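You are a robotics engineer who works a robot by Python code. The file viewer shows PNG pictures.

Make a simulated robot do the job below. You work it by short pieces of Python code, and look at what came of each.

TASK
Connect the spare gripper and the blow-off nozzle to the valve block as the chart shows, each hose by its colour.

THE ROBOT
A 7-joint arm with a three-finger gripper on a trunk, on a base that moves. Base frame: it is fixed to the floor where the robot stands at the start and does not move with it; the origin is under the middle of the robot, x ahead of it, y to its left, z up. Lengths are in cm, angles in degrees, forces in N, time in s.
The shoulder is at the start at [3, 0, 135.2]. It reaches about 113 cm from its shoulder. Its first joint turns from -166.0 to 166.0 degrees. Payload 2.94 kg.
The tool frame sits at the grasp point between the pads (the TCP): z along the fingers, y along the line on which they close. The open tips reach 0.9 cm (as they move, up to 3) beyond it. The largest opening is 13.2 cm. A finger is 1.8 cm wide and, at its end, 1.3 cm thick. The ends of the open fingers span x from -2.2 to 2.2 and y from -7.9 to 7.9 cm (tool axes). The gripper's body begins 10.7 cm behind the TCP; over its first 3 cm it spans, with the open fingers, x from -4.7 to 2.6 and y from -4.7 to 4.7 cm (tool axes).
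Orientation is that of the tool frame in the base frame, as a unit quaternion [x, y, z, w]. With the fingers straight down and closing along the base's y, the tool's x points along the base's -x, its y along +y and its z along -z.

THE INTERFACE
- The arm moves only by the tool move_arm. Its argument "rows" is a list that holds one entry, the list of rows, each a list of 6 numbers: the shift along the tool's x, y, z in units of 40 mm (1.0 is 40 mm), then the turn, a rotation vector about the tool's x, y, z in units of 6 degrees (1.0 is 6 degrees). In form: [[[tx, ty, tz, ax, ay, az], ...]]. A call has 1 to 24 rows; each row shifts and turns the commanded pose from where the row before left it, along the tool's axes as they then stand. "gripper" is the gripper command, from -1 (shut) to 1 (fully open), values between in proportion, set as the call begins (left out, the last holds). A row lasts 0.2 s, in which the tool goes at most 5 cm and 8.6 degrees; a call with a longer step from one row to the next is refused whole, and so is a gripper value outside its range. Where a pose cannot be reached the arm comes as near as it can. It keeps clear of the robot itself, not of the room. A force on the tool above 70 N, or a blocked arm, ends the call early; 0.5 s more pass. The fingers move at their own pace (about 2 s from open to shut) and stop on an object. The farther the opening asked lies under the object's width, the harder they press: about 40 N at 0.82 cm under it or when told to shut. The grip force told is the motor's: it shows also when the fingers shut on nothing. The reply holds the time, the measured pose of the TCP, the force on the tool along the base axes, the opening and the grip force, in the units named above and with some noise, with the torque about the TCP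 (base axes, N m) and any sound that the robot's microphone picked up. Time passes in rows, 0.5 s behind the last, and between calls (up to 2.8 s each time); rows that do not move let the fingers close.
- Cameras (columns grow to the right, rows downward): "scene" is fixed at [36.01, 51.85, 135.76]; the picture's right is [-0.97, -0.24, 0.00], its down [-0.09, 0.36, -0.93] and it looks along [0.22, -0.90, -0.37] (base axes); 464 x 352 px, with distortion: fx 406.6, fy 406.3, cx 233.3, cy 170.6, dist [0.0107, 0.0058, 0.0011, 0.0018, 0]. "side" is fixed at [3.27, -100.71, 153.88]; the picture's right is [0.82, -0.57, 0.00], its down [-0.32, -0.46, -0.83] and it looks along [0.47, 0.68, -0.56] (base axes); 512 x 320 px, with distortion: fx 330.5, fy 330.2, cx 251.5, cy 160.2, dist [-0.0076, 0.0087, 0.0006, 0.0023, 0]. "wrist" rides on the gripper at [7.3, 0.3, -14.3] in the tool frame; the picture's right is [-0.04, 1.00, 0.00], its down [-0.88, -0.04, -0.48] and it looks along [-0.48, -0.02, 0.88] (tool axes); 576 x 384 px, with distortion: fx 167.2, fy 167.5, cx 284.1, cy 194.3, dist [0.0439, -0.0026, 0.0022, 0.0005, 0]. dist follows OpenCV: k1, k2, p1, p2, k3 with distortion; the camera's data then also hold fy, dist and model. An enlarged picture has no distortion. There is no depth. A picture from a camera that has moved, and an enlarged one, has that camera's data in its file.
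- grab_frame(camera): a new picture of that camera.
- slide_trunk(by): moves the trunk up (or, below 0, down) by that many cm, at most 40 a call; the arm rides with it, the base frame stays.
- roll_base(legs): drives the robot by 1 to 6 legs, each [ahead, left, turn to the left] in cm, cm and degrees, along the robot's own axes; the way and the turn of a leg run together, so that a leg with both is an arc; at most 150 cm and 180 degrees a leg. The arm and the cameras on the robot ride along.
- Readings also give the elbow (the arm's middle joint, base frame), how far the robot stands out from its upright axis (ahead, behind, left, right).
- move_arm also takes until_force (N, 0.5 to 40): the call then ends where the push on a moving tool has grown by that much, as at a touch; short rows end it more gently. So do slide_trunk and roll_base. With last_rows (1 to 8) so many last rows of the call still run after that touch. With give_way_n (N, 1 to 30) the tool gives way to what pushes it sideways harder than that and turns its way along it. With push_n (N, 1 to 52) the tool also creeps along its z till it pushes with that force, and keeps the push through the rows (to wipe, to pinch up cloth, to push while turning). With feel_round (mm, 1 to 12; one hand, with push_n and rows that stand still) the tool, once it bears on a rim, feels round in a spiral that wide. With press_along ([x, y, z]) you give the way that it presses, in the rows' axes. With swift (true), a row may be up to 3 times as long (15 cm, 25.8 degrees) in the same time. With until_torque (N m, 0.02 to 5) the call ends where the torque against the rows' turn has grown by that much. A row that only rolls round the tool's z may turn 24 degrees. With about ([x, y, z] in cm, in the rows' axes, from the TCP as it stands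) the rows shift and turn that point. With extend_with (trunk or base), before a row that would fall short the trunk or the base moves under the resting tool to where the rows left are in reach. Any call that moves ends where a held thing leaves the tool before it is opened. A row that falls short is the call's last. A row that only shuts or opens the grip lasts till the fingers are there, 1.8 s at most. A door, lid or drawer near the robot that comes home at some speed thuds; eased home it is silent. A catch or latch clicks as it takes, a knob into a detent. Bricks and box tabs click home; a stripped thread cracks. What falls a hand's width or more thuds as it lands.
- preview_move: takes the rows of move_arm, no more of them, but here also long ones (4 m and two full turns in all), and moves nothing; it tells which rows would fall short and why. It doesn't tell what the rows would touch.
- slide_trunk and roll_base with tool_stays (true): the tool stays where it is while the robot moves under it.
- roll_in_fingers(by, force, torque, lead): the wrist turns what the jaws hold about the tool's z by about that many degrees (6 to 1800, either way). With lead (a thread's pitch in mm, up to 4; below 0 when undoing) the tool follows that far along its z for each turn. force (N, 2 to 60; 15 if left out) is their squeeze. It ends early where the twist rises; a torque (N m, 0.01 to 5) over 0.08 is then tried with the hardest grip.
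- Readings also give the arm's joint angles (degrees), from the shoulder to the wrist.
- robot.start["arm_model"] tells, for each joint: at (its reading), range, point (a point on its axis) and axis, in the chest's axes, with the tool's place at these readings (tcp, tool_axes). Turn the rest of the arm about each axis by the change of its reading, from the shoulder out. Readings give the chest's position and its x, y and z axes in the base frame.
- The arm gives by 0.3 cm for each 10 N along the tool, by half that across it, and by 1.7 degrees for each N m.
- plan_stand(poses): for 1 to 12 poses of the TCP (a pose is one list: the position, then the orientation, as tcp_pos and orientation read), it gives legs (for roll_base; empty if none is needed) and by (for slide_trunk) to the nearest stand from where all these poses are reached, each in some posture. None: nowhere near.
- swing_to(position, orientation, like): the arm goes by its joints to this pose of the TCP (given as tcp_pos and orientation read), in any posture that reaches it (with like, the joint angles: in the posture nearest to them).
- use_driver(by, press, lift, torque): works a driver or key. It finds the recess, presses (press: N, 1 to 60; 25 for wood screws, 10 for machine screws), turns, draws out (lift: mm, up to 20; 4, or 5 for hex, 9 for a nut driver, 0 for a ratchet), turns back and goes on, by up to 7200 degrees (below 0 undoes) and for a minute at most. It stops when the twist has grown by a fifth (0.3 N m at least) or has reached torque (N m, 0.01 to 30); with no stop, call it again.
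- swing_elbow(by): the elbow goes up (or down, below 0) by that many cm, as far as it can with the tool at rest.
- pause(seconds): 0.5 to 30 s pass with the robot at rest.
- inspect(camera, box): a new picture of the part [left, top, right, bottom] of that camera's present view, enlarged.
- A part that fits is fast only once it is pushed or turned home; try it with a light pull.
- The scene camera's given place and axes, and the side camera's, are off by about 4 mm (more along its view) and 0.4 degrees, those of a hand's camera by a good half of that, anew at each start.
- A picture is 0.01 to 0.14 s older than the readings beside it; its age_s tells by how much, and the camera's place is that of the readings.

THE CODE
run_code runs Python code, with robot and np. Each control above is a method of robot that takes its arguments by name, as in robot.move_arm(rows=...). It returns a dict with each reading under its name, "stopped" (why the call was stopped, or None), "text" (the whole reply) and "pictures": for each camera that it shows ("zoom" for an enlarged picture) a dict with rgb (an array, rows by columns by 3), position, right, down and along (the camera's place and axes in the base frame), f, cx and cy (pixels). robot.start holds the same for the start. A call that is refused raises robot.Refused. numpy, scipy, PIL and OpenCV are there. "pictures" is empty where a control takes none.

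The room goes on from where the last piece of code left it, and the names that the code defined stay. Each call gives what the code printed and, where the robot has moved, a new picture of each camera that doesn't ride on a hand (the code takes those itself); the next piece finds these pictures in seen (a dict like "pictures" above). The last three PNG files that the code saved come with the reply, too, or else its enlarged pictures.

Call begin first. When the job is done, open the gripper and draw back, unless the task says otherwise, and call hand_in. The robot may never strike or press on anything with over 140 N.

Request:
begin()

```text
The code runs in /workdir/runs/start0.
clock: 0.0
tcp_pos: [11.78, -50.15, 120.26]
orientation: [0.0, 1.0, 0.001, -0.001]
force: [0.0, 0.2, -0.6]
ft_torque: [0.03, -0.02, 0.01]
opening: 13.19
finger_force: 0.1
joint angles: [80.1, 7.7, 25.3, 102.4, 0.0, 44.4, -80.1]
elbow: [5.94, -18.51, 174.03]
trunk travel left (down, up): [-41.6, 12.4]
robot x, y, heading: [0.2, 0.17, -0.2]
stands out: [27.0, 27.0, 27.0, 59.1]
chest position: [0.21, -0.43, 135.05]
chest axes: [[1.0, 0.0, -0.0011], [0.0, 1.0, 0.0027], [0.0011, -0.0027, 1.0]]
at 0 s; pictures: scene, side
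```

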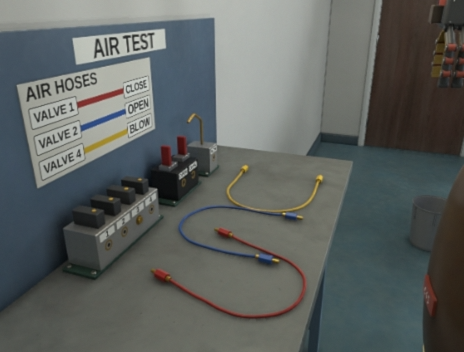

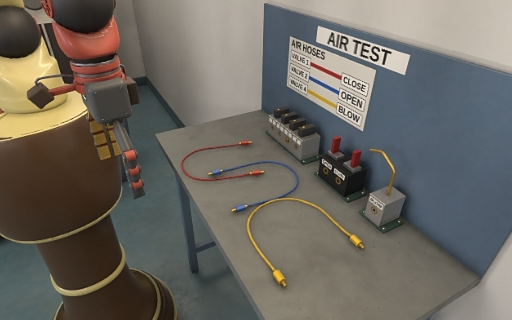

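```python
import numpy as np, cv2
from PIL import Image
print({k:(v if k not in('pictures','text') else None) for k,v in robot.start.items()})
for c,p in robot.start['pictures'].items():
    print(c,{k:v for k,v in p.items() if k!='rgb'})
def save(p,name):
    Image.fromarray(p['rgb']).save(name)
a=robot.inspect(camera='scene',box=[50,100,240,290]); save(a['pictures']['zoom'],'a.png')
print({k:v for k,v in a['pictures']['zoom'].items() if k!='rgb'}, a['pictures']['zoom']['rgb'].shape)
a=robot.inspect(camera='side',box=[255,95,415,235]); save(a['pictures']['zoom'],'b.png')
a=robot.grab_frame(camera='wrist'); save(a['pictures']['wrist'],'c.png')
print(a['text'])
```

```text
{'stopped': None, 'text': None, 'clock': 0.0, 'tcp_pos': [11.78, -50.15, 120.26], 'orientation': [0.0, 1.0, 0.001, -0.001], 'force': [0.0, 0.2, -0.6], 'ft_torque': [0.03, -0.02, 0.01], 'opening': 13.19, 'finger_force': 0.1, 'joint angles': [80.1, 7.7, 25.3, 102.4, 0.0, 44.4, -80.1], 'elbow': [5.94, -18.51, 174.03], 'trunk travel left (down, up)': [-41.6, 12.4], 'robot x, y, heading': [0.2, 0.17, -0.2], 'stands out': [27.0, 27.0, 27.0, 59.1], 'chest position': [0.21, -0.43, 135.05], 'chest axes': [[1.0, 0.0, -0.0011], [0.0, 1.0, 0.0027], [0.0011, -0.0027, 1.0]], 'pictures': None, 'arm_model': {'at': [80.06, 7.74, 25.32, 102.41, -0.02, 44.44, -80.06], 'range': [[-164.0, 164.0], [-84.0, 118.0], [-26.0, 95.0], [2.0, 147.0], [-164.0, 164.0], [-115.0, 115.0], [-172.0, 172.0]], 'point': [[2.87, 0.31, -17.69], [2.85, 0.36, 0.11], [3.34, -2.54, 22.27], [6.03, -17.95, 38.79], [8.15, -30.01, 32.33], [11.56, -49.45, 12.37], [11.57, -49.48, 5.37]], 'axis': [[0.0011, -0.0027, -1.0], [0.985, 0.1726, 0.0007], [0.985, 0.1726, 0.0007], [0.985, 0.1726, 0.0007], [0.1218, -0.6927, -0.7109], [0.985, 0.1728, 0.0005], [0.0012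, -0.0044, -1.0]], 'slides': [False, False, False, False, False, False, False], 'tcp': [11.6, -49.57, -14.43], 'tool_axes': [[-1.0, -0.0001, -0.0012], [-0.0001, 1.0, -0.0044], [0.0012, -0.0044, -1.0]]}}
scene {'position': array([ 36.01,  51.85, 135.76]), 'right': array([-0.9719, -0.2354,  0.    ]), 'down': array([-0.0875,  0.3614, -0.9283]), 'along': array([ 0.2185, -0.9022, -0.3718]), 'f': 406.6, 'cx': 233.3, 'cy': 170.6, 'fy': 406.3, 'dist': array([0.0107, 0.0058, 0.0011, 0.0018, 0.    ]), 'model': 'radial', 'age_s': 0.082}
wrist {'position': array([  4.62, -49.74, 134.68]), 'right': array([0.0431, 0.9991, 0.0011]), 'down': array([ 0.8795, -0.0385,  0.4743]), 'along': array([ 0.4739, -0.0195, -0.8803]), 'f': 167.2, 'cx': 284.1, 'cy': 194.3, 'fy': 167.5, 'dist': array([ 0.0439, -0.0026,  0.0022,  0.0005,  0.    ]), 'model': 'radial', 'age_s': 0.038}
side {'position': array([   3.27, -100.71,  153.88]), 'right': array([ 0.8189, -0.5739,  0.    ]), 'down': array([-0.3228, -0.4606, -0.8269]), 'along': array([ 0.4745,  0.6771, -0.5624]), 'f': 330.5, 'cx': 251.5, 'cy': 160.2, 'fy': 330.2, 'dist': array([-0.0076,  0.0087,  0.0006,  0.0023,  0.    ]), 'model': 'radial', 'age_s': 0.054}
{'position': array([ 36.01,  51.85, 135.76]), 'right': array([-0.9719, -0.2354,  0.    ]), 'down': array([-0.0875,  0.3614, -0.9283]), 'along': array([ 0.2185, -0.9022, -0.3718]), 'f': 758.3, 'cx': 396.6, 'cy': 131.9, 'age_s': 0.082} (354, 464, 3)
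taken
at 0 s; pictures: a.png, b.png, c.png
```

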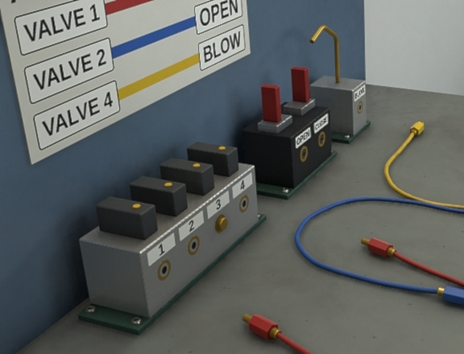

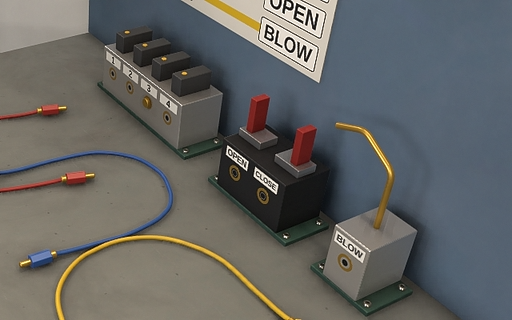

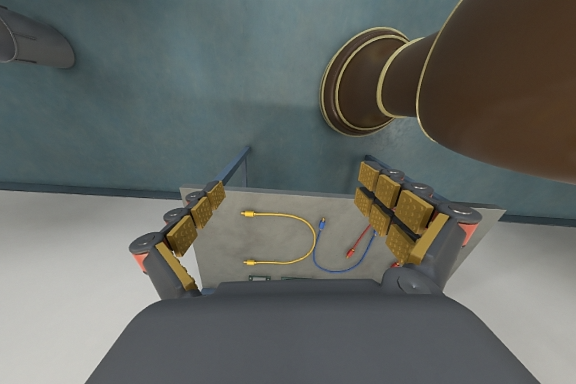

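```python
from scipy.spatial.transform import Rotation as Rot
def ray(p,u,v):
    fy=p.get('fy',p['f'])
    K=np.array([[p['f'],0,p['cx']],[0,fy,p['cy']],[0,0,1.]])
    d=p.get('dist',None)
    if d is None: d=np.zeros(5)
    x,y=cv2.undistortPoints(np.array([[[u,v]]],float),K,np.array(d,float))[0,0]
    r=np.array(p['right'])*x+np.array(p['down'])*y+np.array(p['along'])
    return np.array(p['position'],float), r/np.linalg.norm(r)
def proj(p,X):
    X=np.atleast_2d(np.array(X,float))-p['position']
    c=np.stack([X@p['right'],X@p['down'],X@p['along']],1)
    fy=p.get('fy',p['f'])
    K=np.array([[p['f'],0,p['cx']],[0,fy,p['cy']],[0,0,1.]])
    d=p.get('dist',None)
    if d is None: d=np.zeros(5)
    return cv2.projectPoints(c,np.zeros(3),np.zeros(3),K,np.array(d,float))[0][:,0]
def tri(obs):
    A=np.zeros((3,3));b=np.zeros(3)
    rs=[ray(*o) for o in obs]
    for o,r in rs:
        M=np.eye(3)-np.outer(r,r);A+=M;b+=M@o
    X=np.linalg.solve(A,b)
    return X,[round(float(np.linalg.norm(np.cross(X-o,r))),2) for o,r in rs]
def onz(p,u,v,z):
    o,r=ray(p,u,v);return o+r*(z-o[2])/r[2]
def onx(p,u,v,x):
    o,r=ray(p,u,v);return o+r*(x-o[0])/r[0]
def zoom(cam,box,name=None):
    p=robot.inspect(camera=cam,box=[int(b) for b in box])['pictures']['zoom']
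    if name: save(p,name)
    return p
np.set_printoptions(precision=2,suppress=True,linewidth=150)
z1=zoom('side',[275,20,425,140],'a.png')
z2=zoom('scene',[130,150,340,330],'b.png')
z3=zoom('side',[170,130,380,300],'c.png')
```

```text
at 0 s; pictures: a.png, b.png, c.png
```

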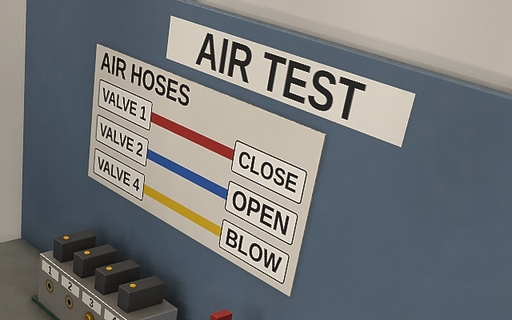

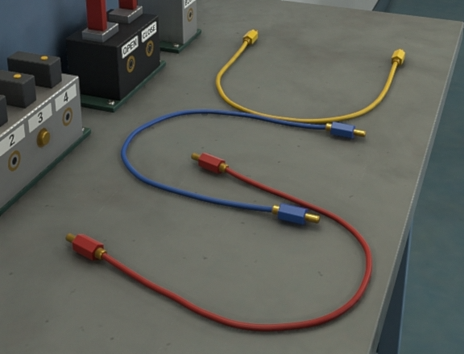

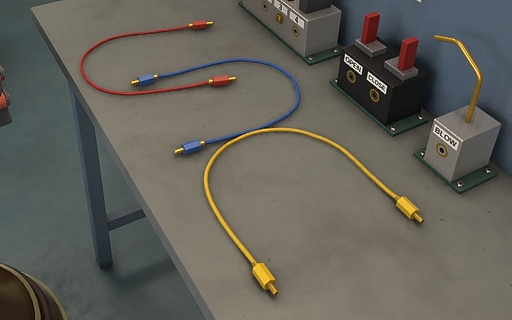

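```python
pts={'redA':((88,246),(201,25)),'redB':((210,162),(221,80)),'blueA':((292,213),(146,80)),'blueB':((342,130),(191,148)),'yelA':((251,36),(407,207)),'yelB':((399,56),(264,275)),
'open':((130,63),(351,76)),'close':((150,48),(375,95)),'blow':((190,14),(442,150)),'v4':((67,117),(296,32)),'v3':((43,138),(279,20))}
for k,(a,b) in pts.items():
    print(k,*tri([(z2,*a),(z3,*b)]))
S=robot.start['pictures']
for uv in [(352,161),(298,351),(219,146)]:
    print(onz(S['scene'],*uv,85))
for uv in [(155,134),(270,319),(479,284),(262,111)]:
    print(onz(S['side'],*uv,85))
```

```text
redA [64.87 -9.17 87.12] [0.34, 0.34]
redB [ 57.07 -27.33  87.29] [0.48, 0.48]
blueA [ 46.   -19.48  87.18] [0.49, 0.49]
blueB [ 42.81 -39.22  87.15] [0.54, 0.54]
yelA [ 60.73 -67.09  87.58] [0.49, 0.49]
yelB [ 36.99 -64.43  87.67] [0.36, 0.36]
open [ 72.82 -43.63  91.4 ] [0.49, 0.49]
close [ 72.08 -49.73  91.36] [0.38, 0.38]
blow [ 70.3  -64.59  91.43] [0.48, 0.48]
v4 [ 74.82 -27.11  91.13] [0.44, 0.44]
v3 [ 75.25 -21.64  91.07] [0.52, 0.52]
[ 26.95 -90.25  85.  ]
[37.71  1.24 85.  ]
[ 77.51 -95.46  85.  ]
[39.39 21.59 85.  ]
[ 29.43 -70.31  85.  ]
[ 75.61 -91.89  85.  ]
[89.31 13.4  85.  ]
at 0 s; pictures: none, as the robot has not moved
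```

```python
last={'r':robot.start}
def upd(r):
    last['r']=r; return r
def pose():
    r=last['r']; return np.array(r['tcp_pos'],float), Rot.from_quat(r['orientation']).as_matrix()
def show(r=None):
    r=r or last['r']
    p=np.array(r['tcp_pos']);R=Rot.from_quat(r['orientation']).as_matrix()
    print('t',r['clock'],'p',p,'x',np.round(R[:,0],3).tolist(),'z',np.round(R[:,2],3).tolist(),'F',r['force'],'T',r['ft_torque'],'op',r['opening'],'gf',r['finger_force'],'stop',r['stopped'])
R0=np.diag([-1.,1,-1])
def Rz(a): return Rot.from_euler('z',a,degrees=True).as_matrix()
def Ry(a): return Rot.from_euler('y',a,degrees=True).as_matrix()
def Rx(a): return Rot.from_euler('x',a,degrees=True).as_matrix()
def ori(yaw,tilt=0):
    # fingers down, -x tool points along heading yaw; tilt>0: fingers lean forward (towards heading)
    return Rz(yaw)@Ry(-tilt)@R0
def mkrows(p0,Ra,p1,Rb,step=3.0,astep=6.0,nmin=1):
    rv=Rot.from_matrix(Ra.T@Rb).as_rotvec()
    n=int(max(nmin,np.ceil(np.linalg.norm(p1-p0)/step),np.ceil(np.degrees(np.linalg.norm(rv))/astep)))
    rows=[];R=Ra.copy();dR=Rot.from_rotvec(rv/n).as_matrix()
    for i in range(n):
        t=R.T@((p1-p0)/n)
        rows.append(list(map(float,t/4))+list(map(float,np.degrees(rv/n)/6)))
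        R=R@dR
    return rows
def run(rows,**kw):
    for i in range(0,len(rows),24):
        r=upd(robot.move_arm(rows=[rows[i:i+24]],**kw))
        if r['stopped']: print('STOPPED',r['stopped']); break
    return r
def go(p1,R1=None,step=3.0,astep=6.0,fix=0,**kw):
    p0,Ra=pose()
    if R1 is None: R1=Ra
    p1=np.array(p1,float)
    r=run(mkrows(p0,Ra,p1,R1,step,astep),**kw)
    for k in range(fix):
        if r['stopped']: break
        p0,Ra=pose()
        r=run(mkrows(p0,Ra,p1,R1,step,astep))
    return r
def prev(p1,R1):
    p0,Ra=pose()
    rows=mkrows(p0,Ra,np.array(p1,float),R1,10,15)
    print(robot.preview_move(rows=[rows])['text'])
def wrist(name=None):
    p=robot.grab_frame(camera='wrist')['pictures']['wrist']
    if name: save(p,name)
    return p
def quat(R): return Rot.from_matrix(R).as_quat().tolist()
prev([42,-38,122],ori(-6.6))
r=go([42,-38,122],ori(-6.6)); print(r['text'])
w1=wrist('a.png')
```

```text
every row is in reach
clock: 3.4
tcp_pos: [42.21, -38.15, 122.3]
orientation: [0.058, 0.998, 0.0, 0.001]
force: [-0.7, -0.3, 0.1]
ft_torque: [0.0, 0.01, 0.01]
opening: 13.19
finger_force: 0.1
joint angles: [44.4, 10.9, 23.6, 96.7, 0.0, 48.7, -37.7]
elbow: [17.65, -14.18, 173.38]
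joints allow a turn about the tool's z of: [210.0, -130.0]
trunk travel left (down, up): [-41.6, 12.4]
robot x, y, heading: [0.2, 0.17, -0.2]
stands out: [48.8, 27.0, 27.0, 46.9]
chest position: [0.48, -0.29, 135.13]
chest axes: [[1.0, 0.0001, -0.0033], [-0.0001, 1.0, 0.0017], [0.0033, -0.0017, 1.0]]
at 3 s; pictures: scene, side, a.png
```

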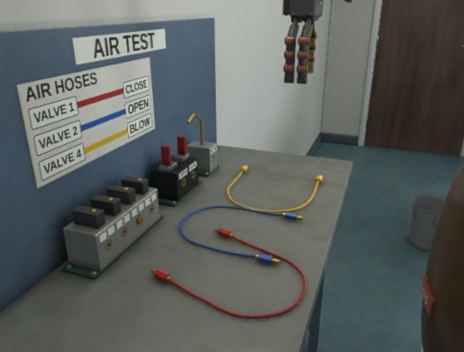

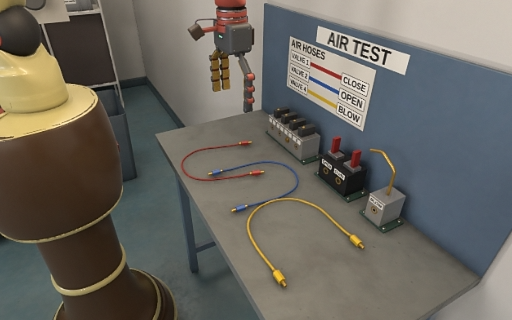

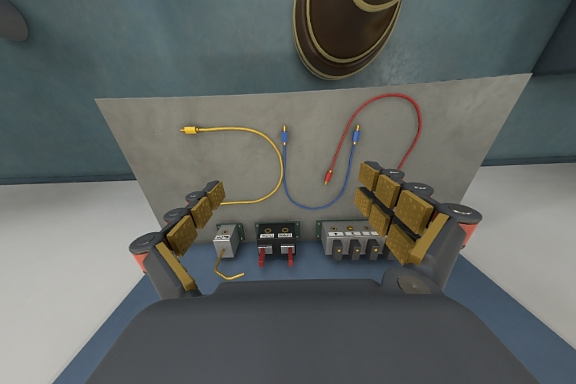

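```python
r=upd(robot.roll_base(legs=[[-2,-35,0]],tool_stays=True)); print(r['text'])
print(robot.plan_stand(poses=[[75,-10,92]+quat(ori(-6.6)),[70,-65,92]+quat(ori(-6.6)),[37,-64,87]+quat(ori(80)),[43,-39,87]+quat(ori(173)),[46,-19,87]+quat(ori(173))])['text'])
```

```text
clock: 11.1
tcp_pos: [42.32, -37.5, 122.31]
orientation: [0.054, 0.999, -0.001, 0.0]
force: [-0.5, -0.3, 0.5]
ft_torque: [-0.04, 0.0, -0.02]
opening: 13.19
finger_force: 0.1
joint angles: [4.2, -6.1, 27.8, 115.4, -0.1, 42.7, 2.5]
elbow: [10.68, -35.47, 176.87]
trunk travel left (down, up): [-41.6, 12.4]
robot x, y, heading: [-2.14, -35.09, 0.4]
stands out: [49.7, 27.0, 27.0, 27.0]
chest position: [-1.42, -34.67, 135.22]
chest axes: [[1.0, 0.0063, -0.0031], [-0.0063, 1.0, -0.0008], [0.0031, 0.0008, 1.0]]
legs: [[15.0, 0.0, 0.0]]
by: 0.0
at 11 s; pictures: scene, side
```

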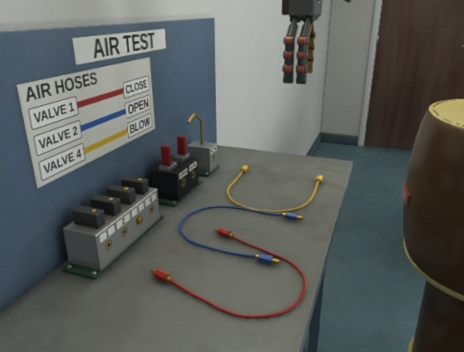

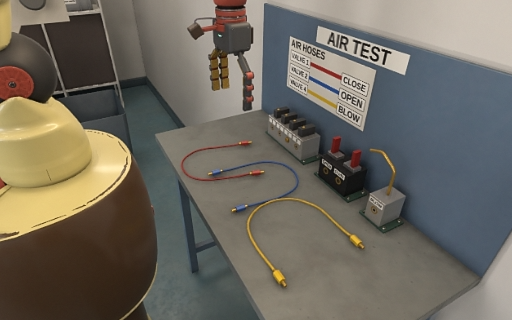

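```python
for p,yaw,t in [([73,-10,92],-6.6,0),([68,-65,92],-6.6,0),([73,-10,92],-6.6,25),([68,-65,92],-6.6,25),([37,-64,87],-96,0),([61,-67,87],-96,0),([43,-39,87],173,0),([46,-19,87],173,0),([65,-9,87],30,0)]:
    print(p,yaw,t); prev(p,ori(yaw,t))
    print('   ',robot.plan_stand(poses=[p+quat(ori(yaw,t))])['text'].replace('\n',' '))
```

```text
[73, -10, 92] -6.6 0
every row is in reach
    legs: [[7.5, 7.5, 0.0]] by: 0.0
[68, -65, 92] -6.6 0
every row is in reach
    legs: [[7.5, 0.0, 0.0]] by: 0.0
[73, -10, 92] -6.6 25
every row is in reach
    legs: [] by: 0.0
[68, -65, 92] -6.6 25
every row is in reach
    legs: [] by: 0.0
[37, -64, 87] -96 0
every row is in reach
    legs: [] by: 0.0
[61, -67, 87] -96 0
every row is in reach
    legs: [] by: -10.0
[43, -39, 87] 173 0
every row is in reach
    legs: [] by: 0.0
[46, -19, 87] 173 0
every row is in reach
    legs: [] by: 0.0
[65, -9, 87] 30 0
every row is in reach
    legs: [[7.5, 0.0, 0.0]] by: 0.0
at 11 s; pictures: scene, side
```

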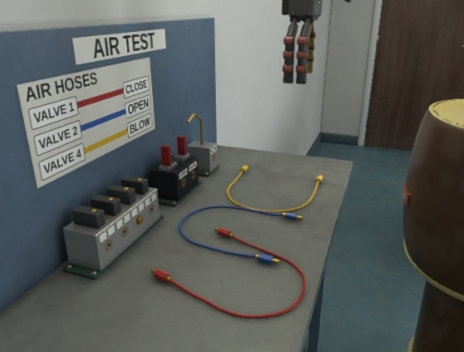

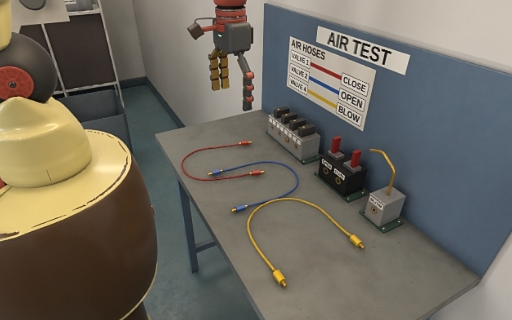

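```python
r=upd(robot.roll_base(legs=[[4,0,0]],tool_stays=True)); show()
r=upd(robot.slide_trunk(by=-8)); show()
r=go([48,-30,105],ori(-6.6),gripper=-0.7,fix=1); show()
r=run([[0]*6]*5); show()
print(r['text'])
def zat(cam,X,half,name=None):
    p=robot.grab_frame(camera=cam)['pictures'][cam]
    u,v=proj(p,X)[0]; H,W=p['rgb'].shape[:2]
    hw=half*W/H
    l=min(max(u-hw,0),W-2*hw); t=min(max(v-half,0),H-2*half)
    return zoom(cam,[round(l),round(t),round(l+2*hw),round(t+2*half)],name)
p,R=pose()
zs=zat('scene',p+[0,0,6],50,'a.png'); zd=zat('side',p+[0,0,6],45,'b.png'); w2=wrist('c.png')
```

```text
t 13.1 p [ 42.47 -37.54 122.14] x [-0.994, 0.108, 0.002] z [-0.002, -0.002, -1.0] F [0.1, 0.0, 0.0] T [-0.01, 0.03, -0.02] op 13.19 gf 0.1 stop None
t 14.6 p [ 42.46 -37.52 114.3 ] x [-0.994, 0.108, -0.0] z [-0.0, -0.002, -1.0] F [-0.7, -0.4, 0.1] T [-0.01, -0.01, -0.03] op 13.19 gf 0.1 stop None
t 17.4 p [ 48.14 -30.4  105.  ] x [-0.993, 0.114, 0.002] z [-0.002, 0.0, -1.0] F [-0.4, 1.4, 0.5] T [-0.01, 0.0, -0.01] op 1.9 gf 0.0 stop None
t 18.5 p [ 48.14 -30.37 105.  ] x [-0.993, 0.116, 0.002] z [-0.002, -0.002, -1.0] F [-0.6, 0.4, 0.5] T [0.02, 0.03, -0.01] op 1.9 gf 0.1 stop None
clock: 18.5
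tcp_pos: [48.14, -30.37, 105.0]
orientation: [0.058, 0.998, -0.001, -0.001]
force: [-0.6, 0.4, 0.5]
mean force: [-0.2, 0.11, -0.06]
ft_torque: [0.02, 0.03, -0.01]
opening: 1.9
finger_force: 0.1
joint angles: [-5.4, 2.4, 34.2, 111.9, 0.0, 31.3, 12.4]
elbow: [22.59, -32.93, 165.25]
joints allow a turn about the tool's z of: [160.0, -180.0]
trunk travel left (down, up): [-33.6, 20.4]
robot x, y, heading: [2.4, -34.86, 0.4]
stands out: [51.6, 30.1, 27.0, 27.0]
chest position: [2.72, -34.66, 127.15]
chest axes: [[1.0, 0.0063, -0.0036], [-0.0063, 1.0, -0.0012], [0.0036, 0.0012, 1.0]]
at 19 s; pictures: scene, side, a.png, b.png, c.png
```

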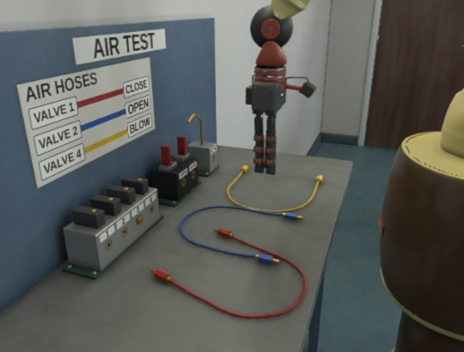

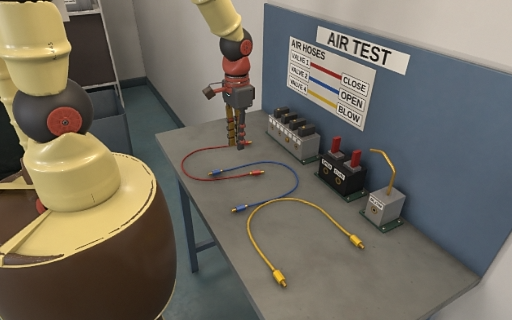

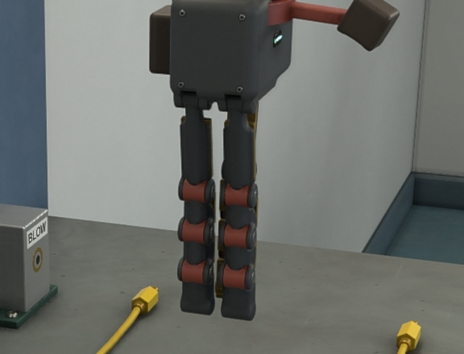

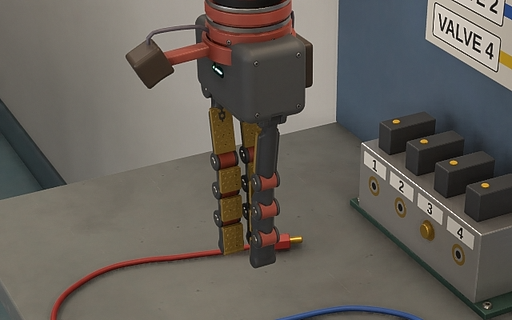

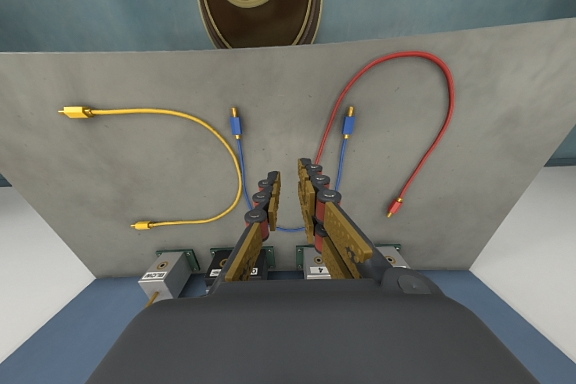

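```python
def mark(p,Xs,name,col=(0,255,0),scale=2):
    im=cv2.resize(p['rgb'],None,fx=scale,fy=scale,interpolation=cv2.INTER_CUBIC).copy()
    for u,v in proj(p,Xs):
        cv2.circle(im,(int(round((u+.5)*scale-.5)),int(round((v+.5)*scale-.5))),2,col,-1)
    Image.fromarray(im).save(name)
zw=zoom('wrist',[240,140,360,220])
p,R=pose()
tp=[p+R@np.array([x,y,z]) for x in(-2.2,0,2.2) for y in (-.95,.95) for z in (0,1)]
mark(zw,tp,'a.png')
zs=zat('scene',p+[0,0,0],29)
mark(zs,tp,'b.png')
zw2=zoom('wrist',[300,90,396,154],'c.png')
print({k:v for k,v in zw2.items() if k!='rgb'},zw2['rgb'].shape)
```

```text
{'position': array([ 40.98, -29.23, 119.35]), 'right': array([ 0.16,  0.99, -0.  ]), 'down': array([ 0.87, -0.14,  0.48]), 'along': array([ 0.47, -0.08, -0.88]), 'f': 1015.6, 'cx': -92.6, 'cy': 624.3, 'age_s': 0.039} (384, 576, 3)
at 19 s; pictures: a.png, b.png, c.png
```

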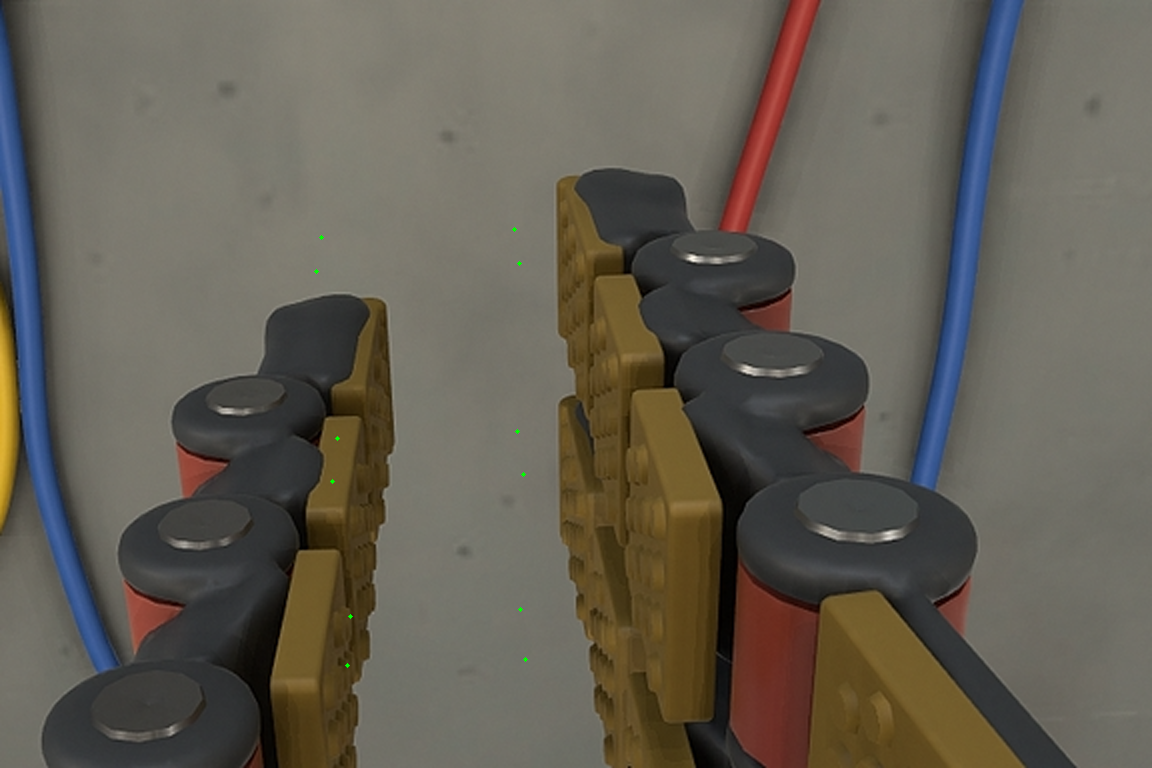

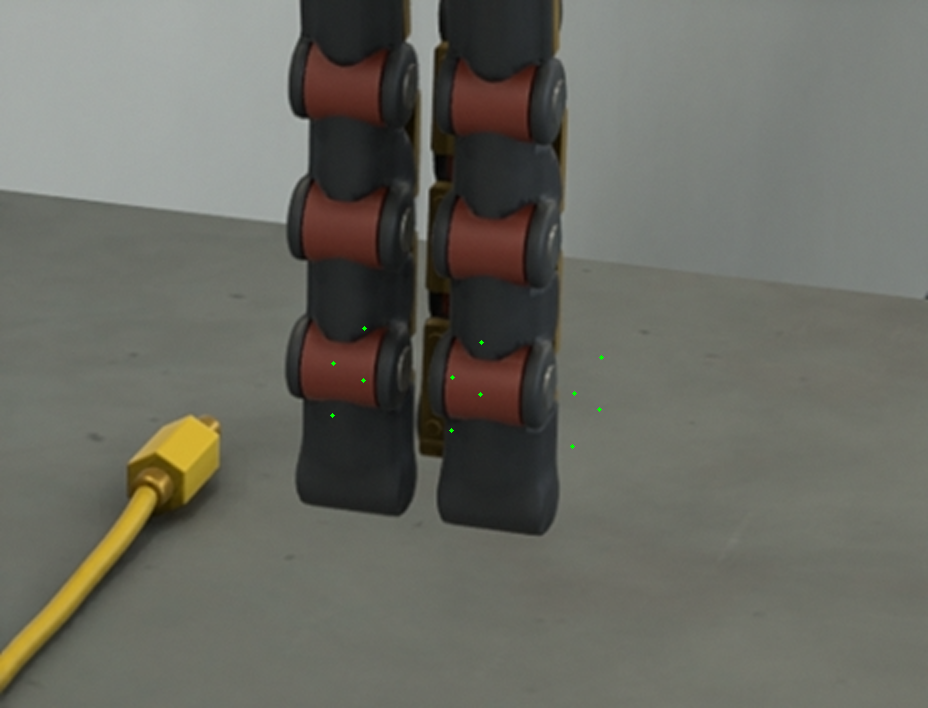

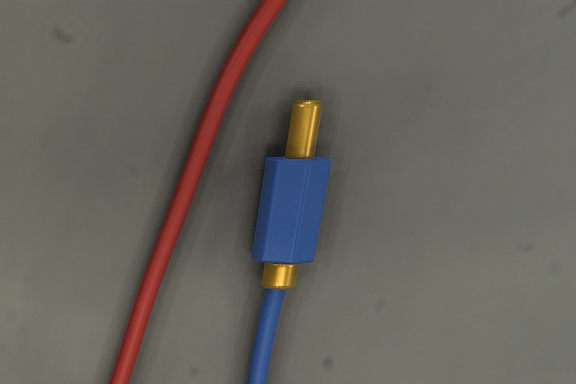

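```python
for n,uv in dict(tip=(308,101),front=(299,158),frontL=(267,158),frontR=(331,158),rearL=(253,258),rearR=(314,260),rear=(281,262),collar=(277,287),stL=(288,130),stR=(318,130)).items():
    print(n,onz(zw2,*uv,87.2))
PORT=dict(v1=[76.5,-10.7,91.2],v2=[75.9,-16.2,91.2],v3=[75.25,-21.64,91.1],v4=[74.82,-27.11,91.13],open=[72.82,-43.63,91.4],close=[72.08,-49.73,91.36],blow=[70.3,-64.59,91.43])
r=go([60,-19,99],ori(-6.6,35),gripper=1,fix=1); show()
w3=wrist('a.png')
z=zat('wrist',PORT['v2'],50,'b.png')
z=zat('wrist',PORT['v2'],32,'c.png')
```

```text
tip [ 43.37 -18.21  87.2 ]
front [ 44.81 -18.43  87.2 ]
frontL [ 44.67 -19.34  87.2 ]
frontR [ 44.96 -17.52  87.2 ]
rearL [ 47.38 -19.73  87.2 ]
rearR [ 47.73 -17.92  87.2 ]
rear [ 47.63 -18.9   87.2 ]
collar [ 48.35 -19.01  87.2 ]
stL [ 44.03 -18.76  87.2 ]
stR [ 44.16 -17.91  87.2 ]
t 21.0 p [ 59.98 -18.85  98.98] x [-0.817, 0.093, -0.57] z [0.566, -0.063, -0.822] F [-0.2, 0.7, 0.5] T [-0.02, 0.05, -0.01] op 13.22 gf 0.0 stop None
at 21 s; pictures: scene, side, a.png, b.png, c.png
```

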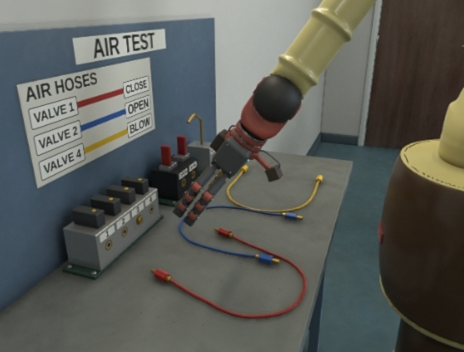

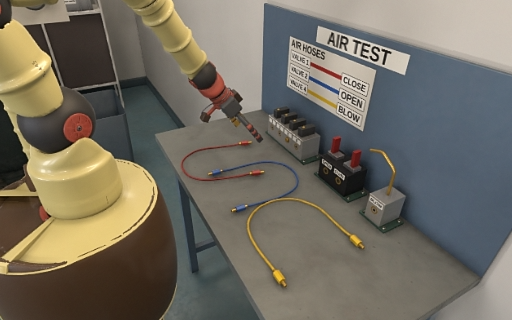

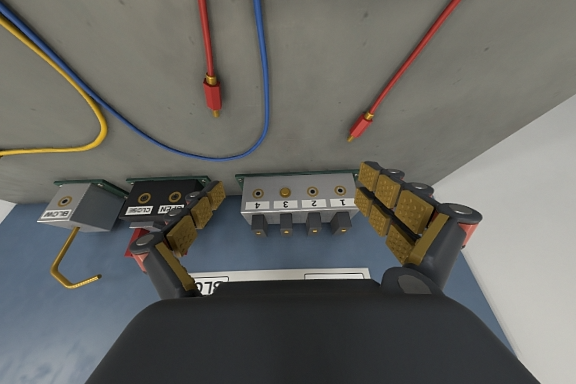

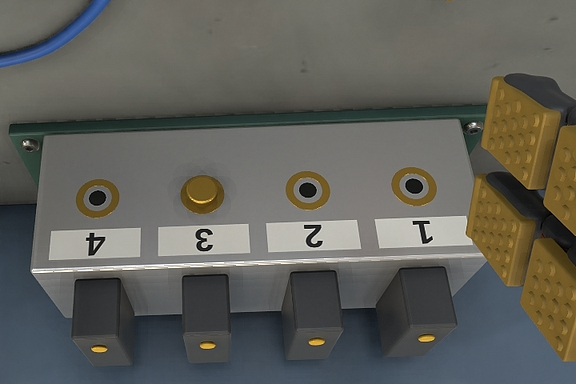

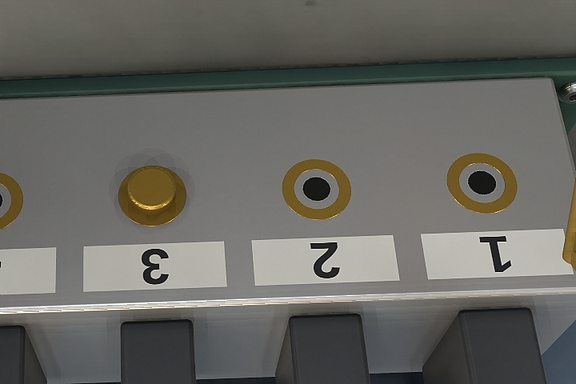

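```python
def ringfit(z,X,dbg=None):
    rgb=z['rgb']; hsv=cv2.cvtColor(rgb,cv2.COLOR_RGB2HSV)
    m=((hsv[...,0]>12)&(hsv[...,0]<32)&(hsv[...,1]>95)&(hsv[...,2]>45)).astype(np.uint8)
    m=cv2.morphologyEx(m,cv2.MORPH_CLOSE,np.ones((3,3),np.uint8))
    cs,_=cv2.findContours(m,cv2.RETR_EXTERNAL,cv2.CHAIN_APPROX_NONE)
    uv=proj(z,X)[0]; best=None
    sc=z['f']/((np.array(X)-z['position'])@z['along'])
    for c in cs:
        if len(c)<30: continue
        e=cv2.fitEllipse(c); d=np.linalg.norm(np.array(e[0])-uv)
        A=cv2.contourArea(c); Ae=np.pi*e[1][0]*e[1][1]/4
        if d<1.6*sc and abs(A/Ae-1)<0.04 and 1.6<max(e[1])/sc<3.2 and (best is None or d<best[0]): best=(d,e)
    return None if best is None else np.array(best[1][0])
OBS=[]
def collect(cam,keys,half):
    out=[]
    full=robot.grab_frame(camera=cam)['pictures'][cam]
    H,W=full['rgb'].shape[:2]
    for k in keys:
        u,v=proj(full,PORT[k])[0]
        if not(20<u<W-20 and 20<v<H-20): continue
        z=zat(cam,PORT[k],half)
        uv=ringfit(z,PORT[k])
        if uv is not None:
            OBS.append((cam,k,{a:b for a,b in z.items() if a!='rgb'},uv)); out.append((k,np.round(uv-proj(z,PORT[k])[0],1).tolist()))
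    print(cam,out)
keys=['v1','v2','v4','open','close','blow']
collect('wrist',keys,32)
for p,yaw,t in [([64,-22,97],-6.6,10),([60,-30,99],-35,30),([60,-46,99],-6.6,35),([60,-42,99],25,30),([59,-58,99],-6.6,35),([60,-56,98],-20,10)]:
    go(p,ori(yaw,t)); run([[0]*6]*2); show(); collect('wrist',keys,32)
go([50,-40,108],ori(-6.6,10)); show()
collect('scene',keys,29); collect('side',keys,27)
```

```text
wrist [('v1', [21.9, -0.8]), ('v2', [24.3, -1.5]), ('v4', [24.8, -2.3]), ('open', [28.7, -8.8]), ('close', [36.3, -7.7]), ('blow', [47.9, -9.6])]
t 24.2 p [ 63.9  -22.07  97.15] x [-0.979, 0.113, -0.171] z [0.171, -0.016, -0.985] F [-0.5, 0.4, 0.4] T [-0.01, 0.02, 0.0] op 13.22 gf 0.0 stop None
wrist [('v2', [24.3, 4.6]), ('v4', [24.6, 0.1]), ('close', [40.7, -7.3])]
t 26.4 p [ 60.33 -30.02  99.11] x [-0.709, 0.493, -0.504] z [0.413, -0.289, -0.864] F [-0.3, -0.1, -0.8] T [-0.01, 0.03, 0.0] op 13.22 gf 0.0 stop None
wrist [('v2', [36.8, -3.2]), ('open', [22.4, -10.0]), ('close', [25.7, -9.6])]
t 28.9 p [ 60.06 -45.92  98.81] x [-0.812, 0.097, -0.575] z [0.571, -0.07, -0.818] F [-0.3, 0.4, -0.2] T [-0.01, -0.03, 0.01] op 13.22 gf 0.0 stop None
wrist [('v1', [22.4, 2.4]), ('v2', [24.1, 1.3]), ('open', [20.8, -6.7]), ('close', [27.3, -5.2])]
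t 31.6 p [ 59.76 -42.04  99.02] x [-0.786, -0.366, -0.497] z [0.45, 0.211, -0.868] F [0.0, 0.6, 1.0] T [0.01, -0.01, 0.02] op 13.22 gf 0.0 stop None
wrist [('v2', [12.8, 0.1]), ('v4', [17.6, -0.9]), ('open', [19.8, -8.7])]
t 34.1 p [ 59.02 -58.07  99.05] x [-0.812, 0.089, -0.576] z [0.573, -0.062, -0.817] F [-0.3, -0.2, -0.3] T [-0.01, 0.02, 0.02] op 13.22 gf 0.0 stop None
wrist [('v2', [26.1, -2.1]), ('v4', [29.5, -3.1]), ('close', [22.2, -7.0]), ('blow', [24.6, -7.7])]
t 36.8 p [ 59.75 -56.52  98.1 ] x [-0.92, 0.282, -0.272] z [0.265, -0.065, -0.962] F [0.9, -0.2, -0.2] T [0.02, -0.01, -0.01] op 13.22 gf 0.0 stop None
wrist [('blow', [29.4, -10.9])]
t 37.9 p [ 57.38 -52.99 100.15] x [-0.933, 0.256, -0.252] z [0.248, -0.049, -0.968] F [-0.2, -0.3, 0.0] T [-0.01, -0.02, 0.0] op 13.22 gf 0.1 stop None
scene [('v1', [-14.0, -9.4]), ('v2', [-13.0, -8.1]), ('v4', [-6.8, -9.4]), ('open', [-5.3, -5.5]), ('close', [-7.0, -5.5]), ('blow', [-6.3, -4.9])]
side [('v1', [-2.3, 2.8]), ('close', [-7.3, 5.9]), ('blow', [-7.9, 7.8])]
at 38 s; pictures: scene, side, 176_zoom.png, 178_zoom.png, 180_zoom.png
```

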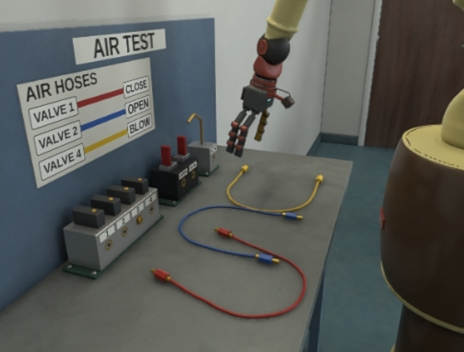

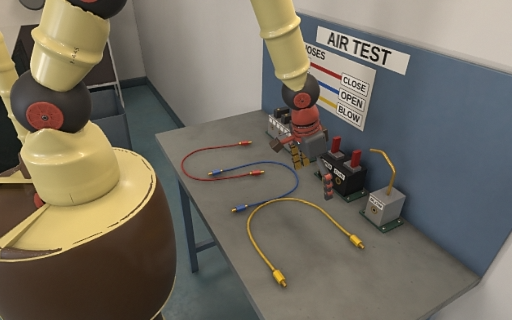

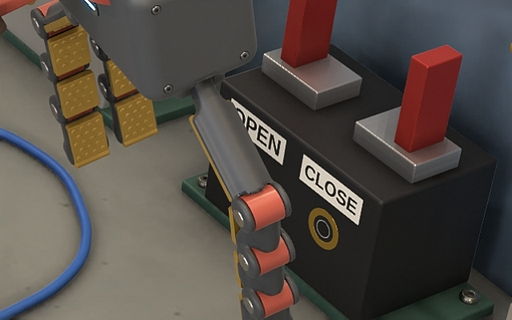

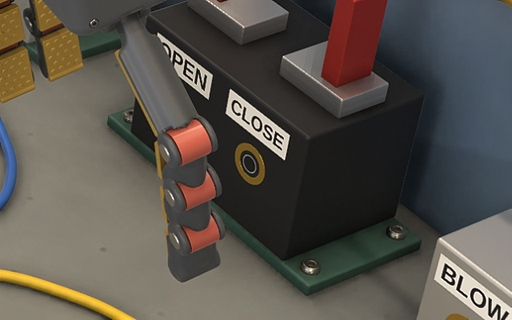

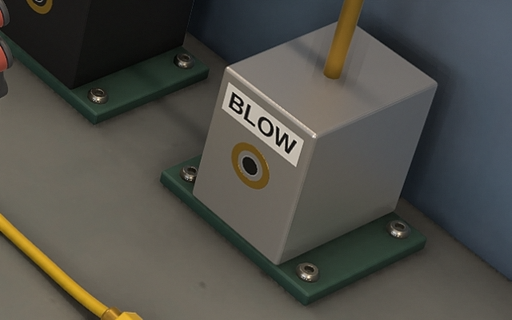

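```python
print(last['r']['text']); print({k:v for k,v in last['r'].items() if k not in('text','pictures')})
prev([50,-40,108],ori(-6.6,10))
```

```text
clock: 37.9
tcp_pos: [57.38, -52.99, 100.15]
orientation: [0.131, 0.983, -0.008, 0.127]
force: [-0.2, -0.3, 0.0]
ft_torque: [-0.01, -0.02, 0.0]
opening: 13.22
finger_force: 0.1
joint angles: [20.8, 29.7, 9.5, 118.4, -162.9, -8.0, 158.1]
elbow: [31.55, -44.71, 162.95]
out of reach, approached as far as the arm can: row 2 (row 2: joint 5 at its end (1 is at the shoulder); short by 0.8 cm and 1.0 degrees)
joints allow a turn about the tool's z of: [10.0, -330.0]
trunk travel left (down, up): [-34.5, 19.5]
robot x, y, heading: [2.4, -34.86, 0.4]
stands out: [59.5, 30.1, 27.0, 27.0]
chest position: [2.87, -34.93, 128.82]
chest axes: [[1.0, 0.0063, -0.0048], [-0.0063, 1.0, 0.0009], [0.0048, -0.0008, 1.0]]
{'stopped': None, 'clock': 37.9, 'tcp_pos': [57.38, -52.99, 100.15], 'orientation': [0.131, 0.983, -0.008, 0.127], 'force': [-0.2, -0.3, 0.0], 'ft_torque': [-0.01, -0.02, 0.0], 'opening': 13.22, 'finger_force': 0.1, 'joint angles': [20.8, 29.7, 9.5, 118.4, -162.9, -8.0, 158.1], 'elbow': [31.55, -44.71, 162.95], 'out of reach, approached as far as the arm can': 'row 2 (row 2: joint 5 at its end (1 is at the shoulder); short by 0.8 cm and 1.0 degrees)', "joints allow a turn about the tool's z of": [10.0, -330.0], 'trunk travel left (down, up)': [-34.5, 19.5], 'robot x, y, heading': [2.4, -34.86, 0.4], 'stands out': [59.5, 30.1, 27.0, 27.0], 'chest position': [2.87, -34.93, 128.82], 'chest axes': [[1.0, 0.0063, -0.0048], [-0.0063, 1.0, 0.0009], [0.0048, -0.0008, 1.0]]}
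would fall short: row 1, 2 (row 1: joint 5 at its end (1 is at the shoulder); short by 5.7 cm and 3.0 degrees; another posture of the arm reaches the last pose; with extend_with the robot looks for a place from which the rows are in reach)
at 38 s; pictures: scene, side
```

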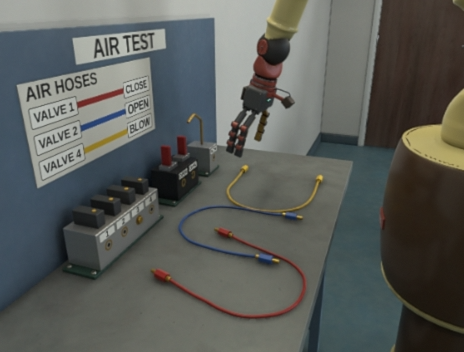

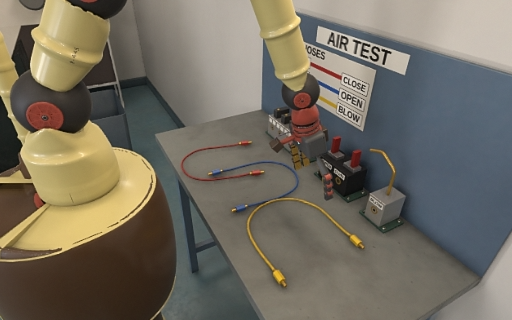

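```python
def run(rows,**kw):
    for i in range(0,len(rows),24):
        r=upd(robot.move_arm(rows=[rows[i:i+24]],**kw))
        sh=[k for k in r if 'reach' in k or 'short' in k]
        if sh: print('SHORT',[r[k] for k in sh]); r['short']=True; break
        if r['stopped']: print('STOPPED',r['stopped']); break
    return r
def show(r=None):
    r=r or last['r']
    p=np.array(r['tcp_pos']);R=Rot.from_quat(r['orientation']).as_matrix()
    print('t',r['clock'],'p',p,'yaw %.1f'%np.degrees(np.arctan2(-R[1,0],-R[0,0])),'z',np.round(R[:,2],3).tolist(),'F',r.get('mean force',r['force']),'T',r['ft_torque'],'op',r['opening'],'gf',r['finger_force'],'J',[round(j) for j in r['joint angles']],'stop',r['stopped'], *[f'{k}:{r[k]}' for k in r if 'sound' in k or 'heard' in k])
r=upd(robot.slide_trunk(by=16)); show()
r=upd(robot.swing_to(position=[48,-48,117],orientation=quat(ori(-6.6)),like=[15,5,25,105,0,45,-8])); show()
r=upd(robot.slide_trunk(by=-12)); show(); print(r['text'])
```

```text
t 40.4 p [ 57.4  -52.94 116.04] yaw -15.3 z [0.248, -0.049, -0.968] F [0.5, 0.2, -0.2] T [-0.03, 0.02, -0.03] op 13.22 gf 0.1 J [21, 30, 9, 119, -163, -8, 158] stop None
t 45.0 p [ 47.9  -47.92 117.05] yaw -6.8 z [0.002, -0.002, -1.0] F [0.0, -0.4, -0.4] T [0.0, -0.02, 0.01] op 13.22 gf 0.0 J [18, 22, 9, 125, 0, 23, -10] stop None
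t 47.1 p [ 48.02 -47.91 105.04] yaw -6.8 z [0.002, -0.002, -1.0] F [0.0, 0.2, 0.4] T [-0.01, 0.02, -0.02] op 13.22 gf 0.0 J [18, 23, 10, 124, 0, 23, -10] stop None
clock: 47.1
tcp_pos: [48.02, -47.91, 105.04]
orientation: [0.059, 0.998, -0.001, 0.001]
force: [0.0, 0.2, 0.4]
ft_torque: [-0.01, 0.02, -0.02]
opening: 13.22
finger_force: 0.0
joint angles: [17.6, 22.6, 9.6, 124.4, -0.1, 23.0, -10.3]
elbow: [28.16, -41.82, 168.37]
trunk travel left (down, up): [-37.2, 16.8]
robot x, y, heading: [2.4, -34.86, 0.4]
stands out: [51.7, 30.1, 27.0, 27.0]
chest position: [2.6, -34.86, 130.93]
chest axes: [[1.0, 0.0063, -0.0037], [-0.0063, 1.0, 0.0001], [0.0037, -0.0001, 1.0]]
at 47 s; pictures: scene, side
```

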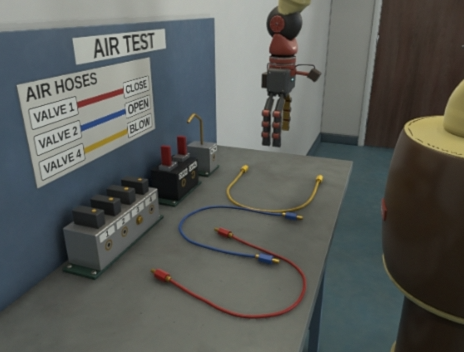

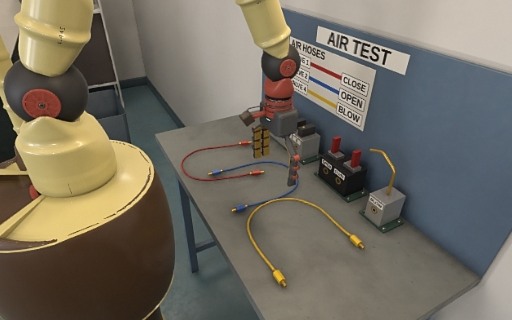

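```python
from scipy.optimize import least_squares
CAL={c:np.zeros(6) for c in('wrist','scene','side')}
def corr(p,cam,c=None):
    c=CAL[cam] if c is None else c
    M=np.stack([p['right'],p['down'],p['along']],1)
    M2=M@Rot.from_rotvec(np.radians(c[3:])).as_matrix()
    q=dict(p); q['position']=np.array(p['position'])+M@c[:3]; q['right'],q['down'],q['along']=M2.T
    return q
def bundle():
    ks=sorted({o[1] for o in OBS}); cams=['wrist','scene','side']
    x0=np.concatenate([CAL[c] for c in cams]+[np.array(PORT[k],float) for k in ks])
    def res(x,pr=True):
        out=[]
        for cam,k,p,uv in OBS:
            i=cams.index(cam); X=x[18+3*ks.index(k):][:3]
            q=corr(p,cam,x[6*i:6*i+6])
            d=(X-q['position'])@q['along']
            out+=list((proj(q,X)[0]-uv)/p['f']*d/0.05)
        if pr:
            out+=list(x[:6]/0.27)+list(x[6:18]/np.array([.4,.4,.6,.4,.4,.4]*2))
        return np.array(out)
    s=least_squares(res,x0,loss='soft_l1')
    cov=np.linalg.inv(s.jac.T@s.jac); sd=np.sqrt(np.diag(cov))
    for i,c in enumerate(cams): CAL[c]=s.x[6*i:6*i+6]; print(c,CAL[c],sd[6*i:6*i+6])
    for j,k in enumerate(ks): PORT[k]=s.x[18+3*j:][:3]; print(k,PORT[k],sd[18+3*j:][:3])
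    rr=res(s.x,False)*0.05; print('rms cm',np.sqrt(np.mean(rr**2)),'max',np.abs(rr).max())
bundle()
for a,b in[('v1','v4'),('v4','blow'),('open','close'),('v1','blow')]:
    d=PORT[a]-PORT[b]; print(a,b,np.linalg.norm(d),np.degrees(np.arctan2(-d[0],d[1])))
```

```text
wrist [-0.31  0.13 -0.01 -0.13 -0.4  -0.02] [0.08 0.14 0.08 0.17 0.09 0.05]
scene [-0.02  0.04 -0.05 -0.2   0.01  0.05] [0.32 0.32 0.4  0.15 0.16 0.26]
side [ 0.1  -0.12  0.06  0.12  0.15 -0.16] [0.37 0.36 0.34 0.16 0.17 0.21]
blow [ 70.59 -64.42  91.21] [0.09 0.09 0.15]
close [ 72.35 -49.51  91.23] [0.06 0.09 0.15]
open [ 73.05 -43.53  91.22] [0.06 0.09 0.15]
v1 [ 76.96 -10.51  91.23] [0.09 0.09 0.17]
v2 [ 76.32 -15.99  91.21] [0.07 0.08 0.17]
v4 [ 75.03 -26.92  91.2 ] [0.06 0.09 0.16]
rms cm 0.027754191040559224 max 0.07003950187989093
v1 v4 16.52331197249035 -6.694770213114421
v4 blow 37.766156702512475 -6.753420208060689
open close 6.019482977474057 -6.65098034684202
v1 blow 54.2894390364292 -6.735569763294513
at 47 s; pictures: none, as the robot has not moved
```

```python
YAW=-6.72
U=Rz(YAW)@[1,0,0]; V=Rz(YAW)@[0,1,0]; Z=np.array([0,0,1.])
def grab(cam): return corr(robot.grab_frame(camera=cam)['pictures'][cam],cam)
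def zc(cam,X,half,name=None):
    p=grab(cam)
    u,v=proj(p,X)[0]; H,W=p['rgb'].shape[:2]
    hw=half*W/H
    l=min(max(u-hw,0),W-2*hw); t=min(max(v-half,0),H-2*half)
    return corr(zoom(cam,[round(l),round(t),round(l+2*hw),round(t+2*half)],name),cam)
def ortho(p,c,hx,hy,s,z,yaw=0,name=None,grid=5):
    # top view: up = heading yaw, left = +90
    u=Rz(yaw)@[1,0,0]; v=Rz(yaw)@[0,1,0]
    H,W=int(2*hx*s),int(2*hy*s)
    ii,jj=np.mgrid[0:H,0:W]
    X=np.array([c[0],c[1],z])+((hx-ii/s)[...,None])*u+((hy-jj/s)[...,None])*v
    uv=proj(p,X.reshape(-1,3)).reshape(H,W,2).astype(np.float32)
    im=cv2.remap(p['rgb'],uv[...,0],uv[...,1],cv2.INTER_CUBIC)
    if grid:
        ov=im.copy()
        for a in np.arange(-np.floor(hx/grid)*grid,hx+1e-6,grid):
            i=int(round((hx-a)*s)); cv2.line(ov,(0,i),(W,i),(255,255,255),1)
            cv2.putText(im,'%g'%(a+(c[0] if yaw==0 else 0)),(2,i-2),0,0.4,(255,255,255),1)
        for a in np.arange(-np.floor(hy/grid)*grid,hy+1e-6,grid):
            j=int(round((hy-a)*s)); cv2.line(ov,(j,0),(j,H),(255,255,255),1)
            cv2.putText(im,'%g'%(a+(c[1] if yaw==0 else 0)),(j+2,12),0,0.4,(255,255,255),1)
        im=cv2.addWeighted(im,0.72,ov,0.28,0)
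    if name: Image.fromarray(im).save(name)
    return im
ortho(grab('scene'),[55,-35],30,45,11,86.8,0,'a.png')
def g(op): return op/13.2*2-1
go([52,-53,96],ori(YAW),gripper=g(1.7)); show()
go([52,-53,91.5],ori(YAW)); show()
r=go([52,-53,88],ori(YAW),step=0.2,until_force=3); show(); print(r['text'])
```

```text
t 49.1 p [ 51.95 -52.76  95.99] yaw -6.8 z [-0.004, -0.002, -1.0] F [0.5, 0.0, -0.5] T [0.02, 0.02, 0.0] op 1.83 gf 1.7 J [22, 36, 12, 113, 0, 19, -14] stop None
t 50.0 p [ 52.14 -53.14  91.23] yaw -6.8 z [0.002, -0.0, -1.0] F [0.2, -1.1, 0.3] T [0.0, 0.0, -0.03] op 1.75 gf 0.0 J [22, 41, 14, 110, 1, 14, -16] stop None
STOPPED stopped in row 15: the force on the tool changed by as much as was asked; the commanded pose now lies on the row's line, as far along as the tool got
t 53.5 p [ 51.87 -53.08  88.89] yaw -6.8 z [0.002, -0.0, -1.0] F [0.2, 0.6, -0.6] T [0.02, 0.02, -0.02] op 1.75 gf 0.0 J [22, 43, 16, 109, 1, 12, -16] stop stopped in row 15: the force on the tool changed by as much as was asked; the commanded pose now lies on the row's line, as far along as the tool got
clock: 53.5
tcp_pos: [51.87, -53.08, 88.89]
orientation: [0.059, 0.998, 0.0, 0.001]
force: [0.2, 0.6, -0.6]
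ft_torque: [0.02, 0.02, -0.02]
opening: 1.75
finger_force: 0.0
joint angles: [21.9, 43.2, 15.5, 108.7, 0.7, 12.3, -15.5]
elbow: [39.22, -48.23, 155.35]
joints allow a turn about the tool's z of: [180.0, -150.0]
trunk travel left (down, up): [-37.4, 16.6]
robot x, y, heading: [2.4, -34.86, 0.4]
stands out: [55.6, 30.1, 27.0, 27.0]
chest position: [2.82, -34.89, 130.93]
chest axes: [[1.0, 0.0063, -0.0051], [-0.0063, 1.0, 0.0009], [0.0051, -0.0009, 1.0]]
stopped in row 15: the force on the tool changed by as much as was asked; the commanded pose now lies on the row's line, as far along as the tool got
at 54 s; pictures: scene, side, a.png
```

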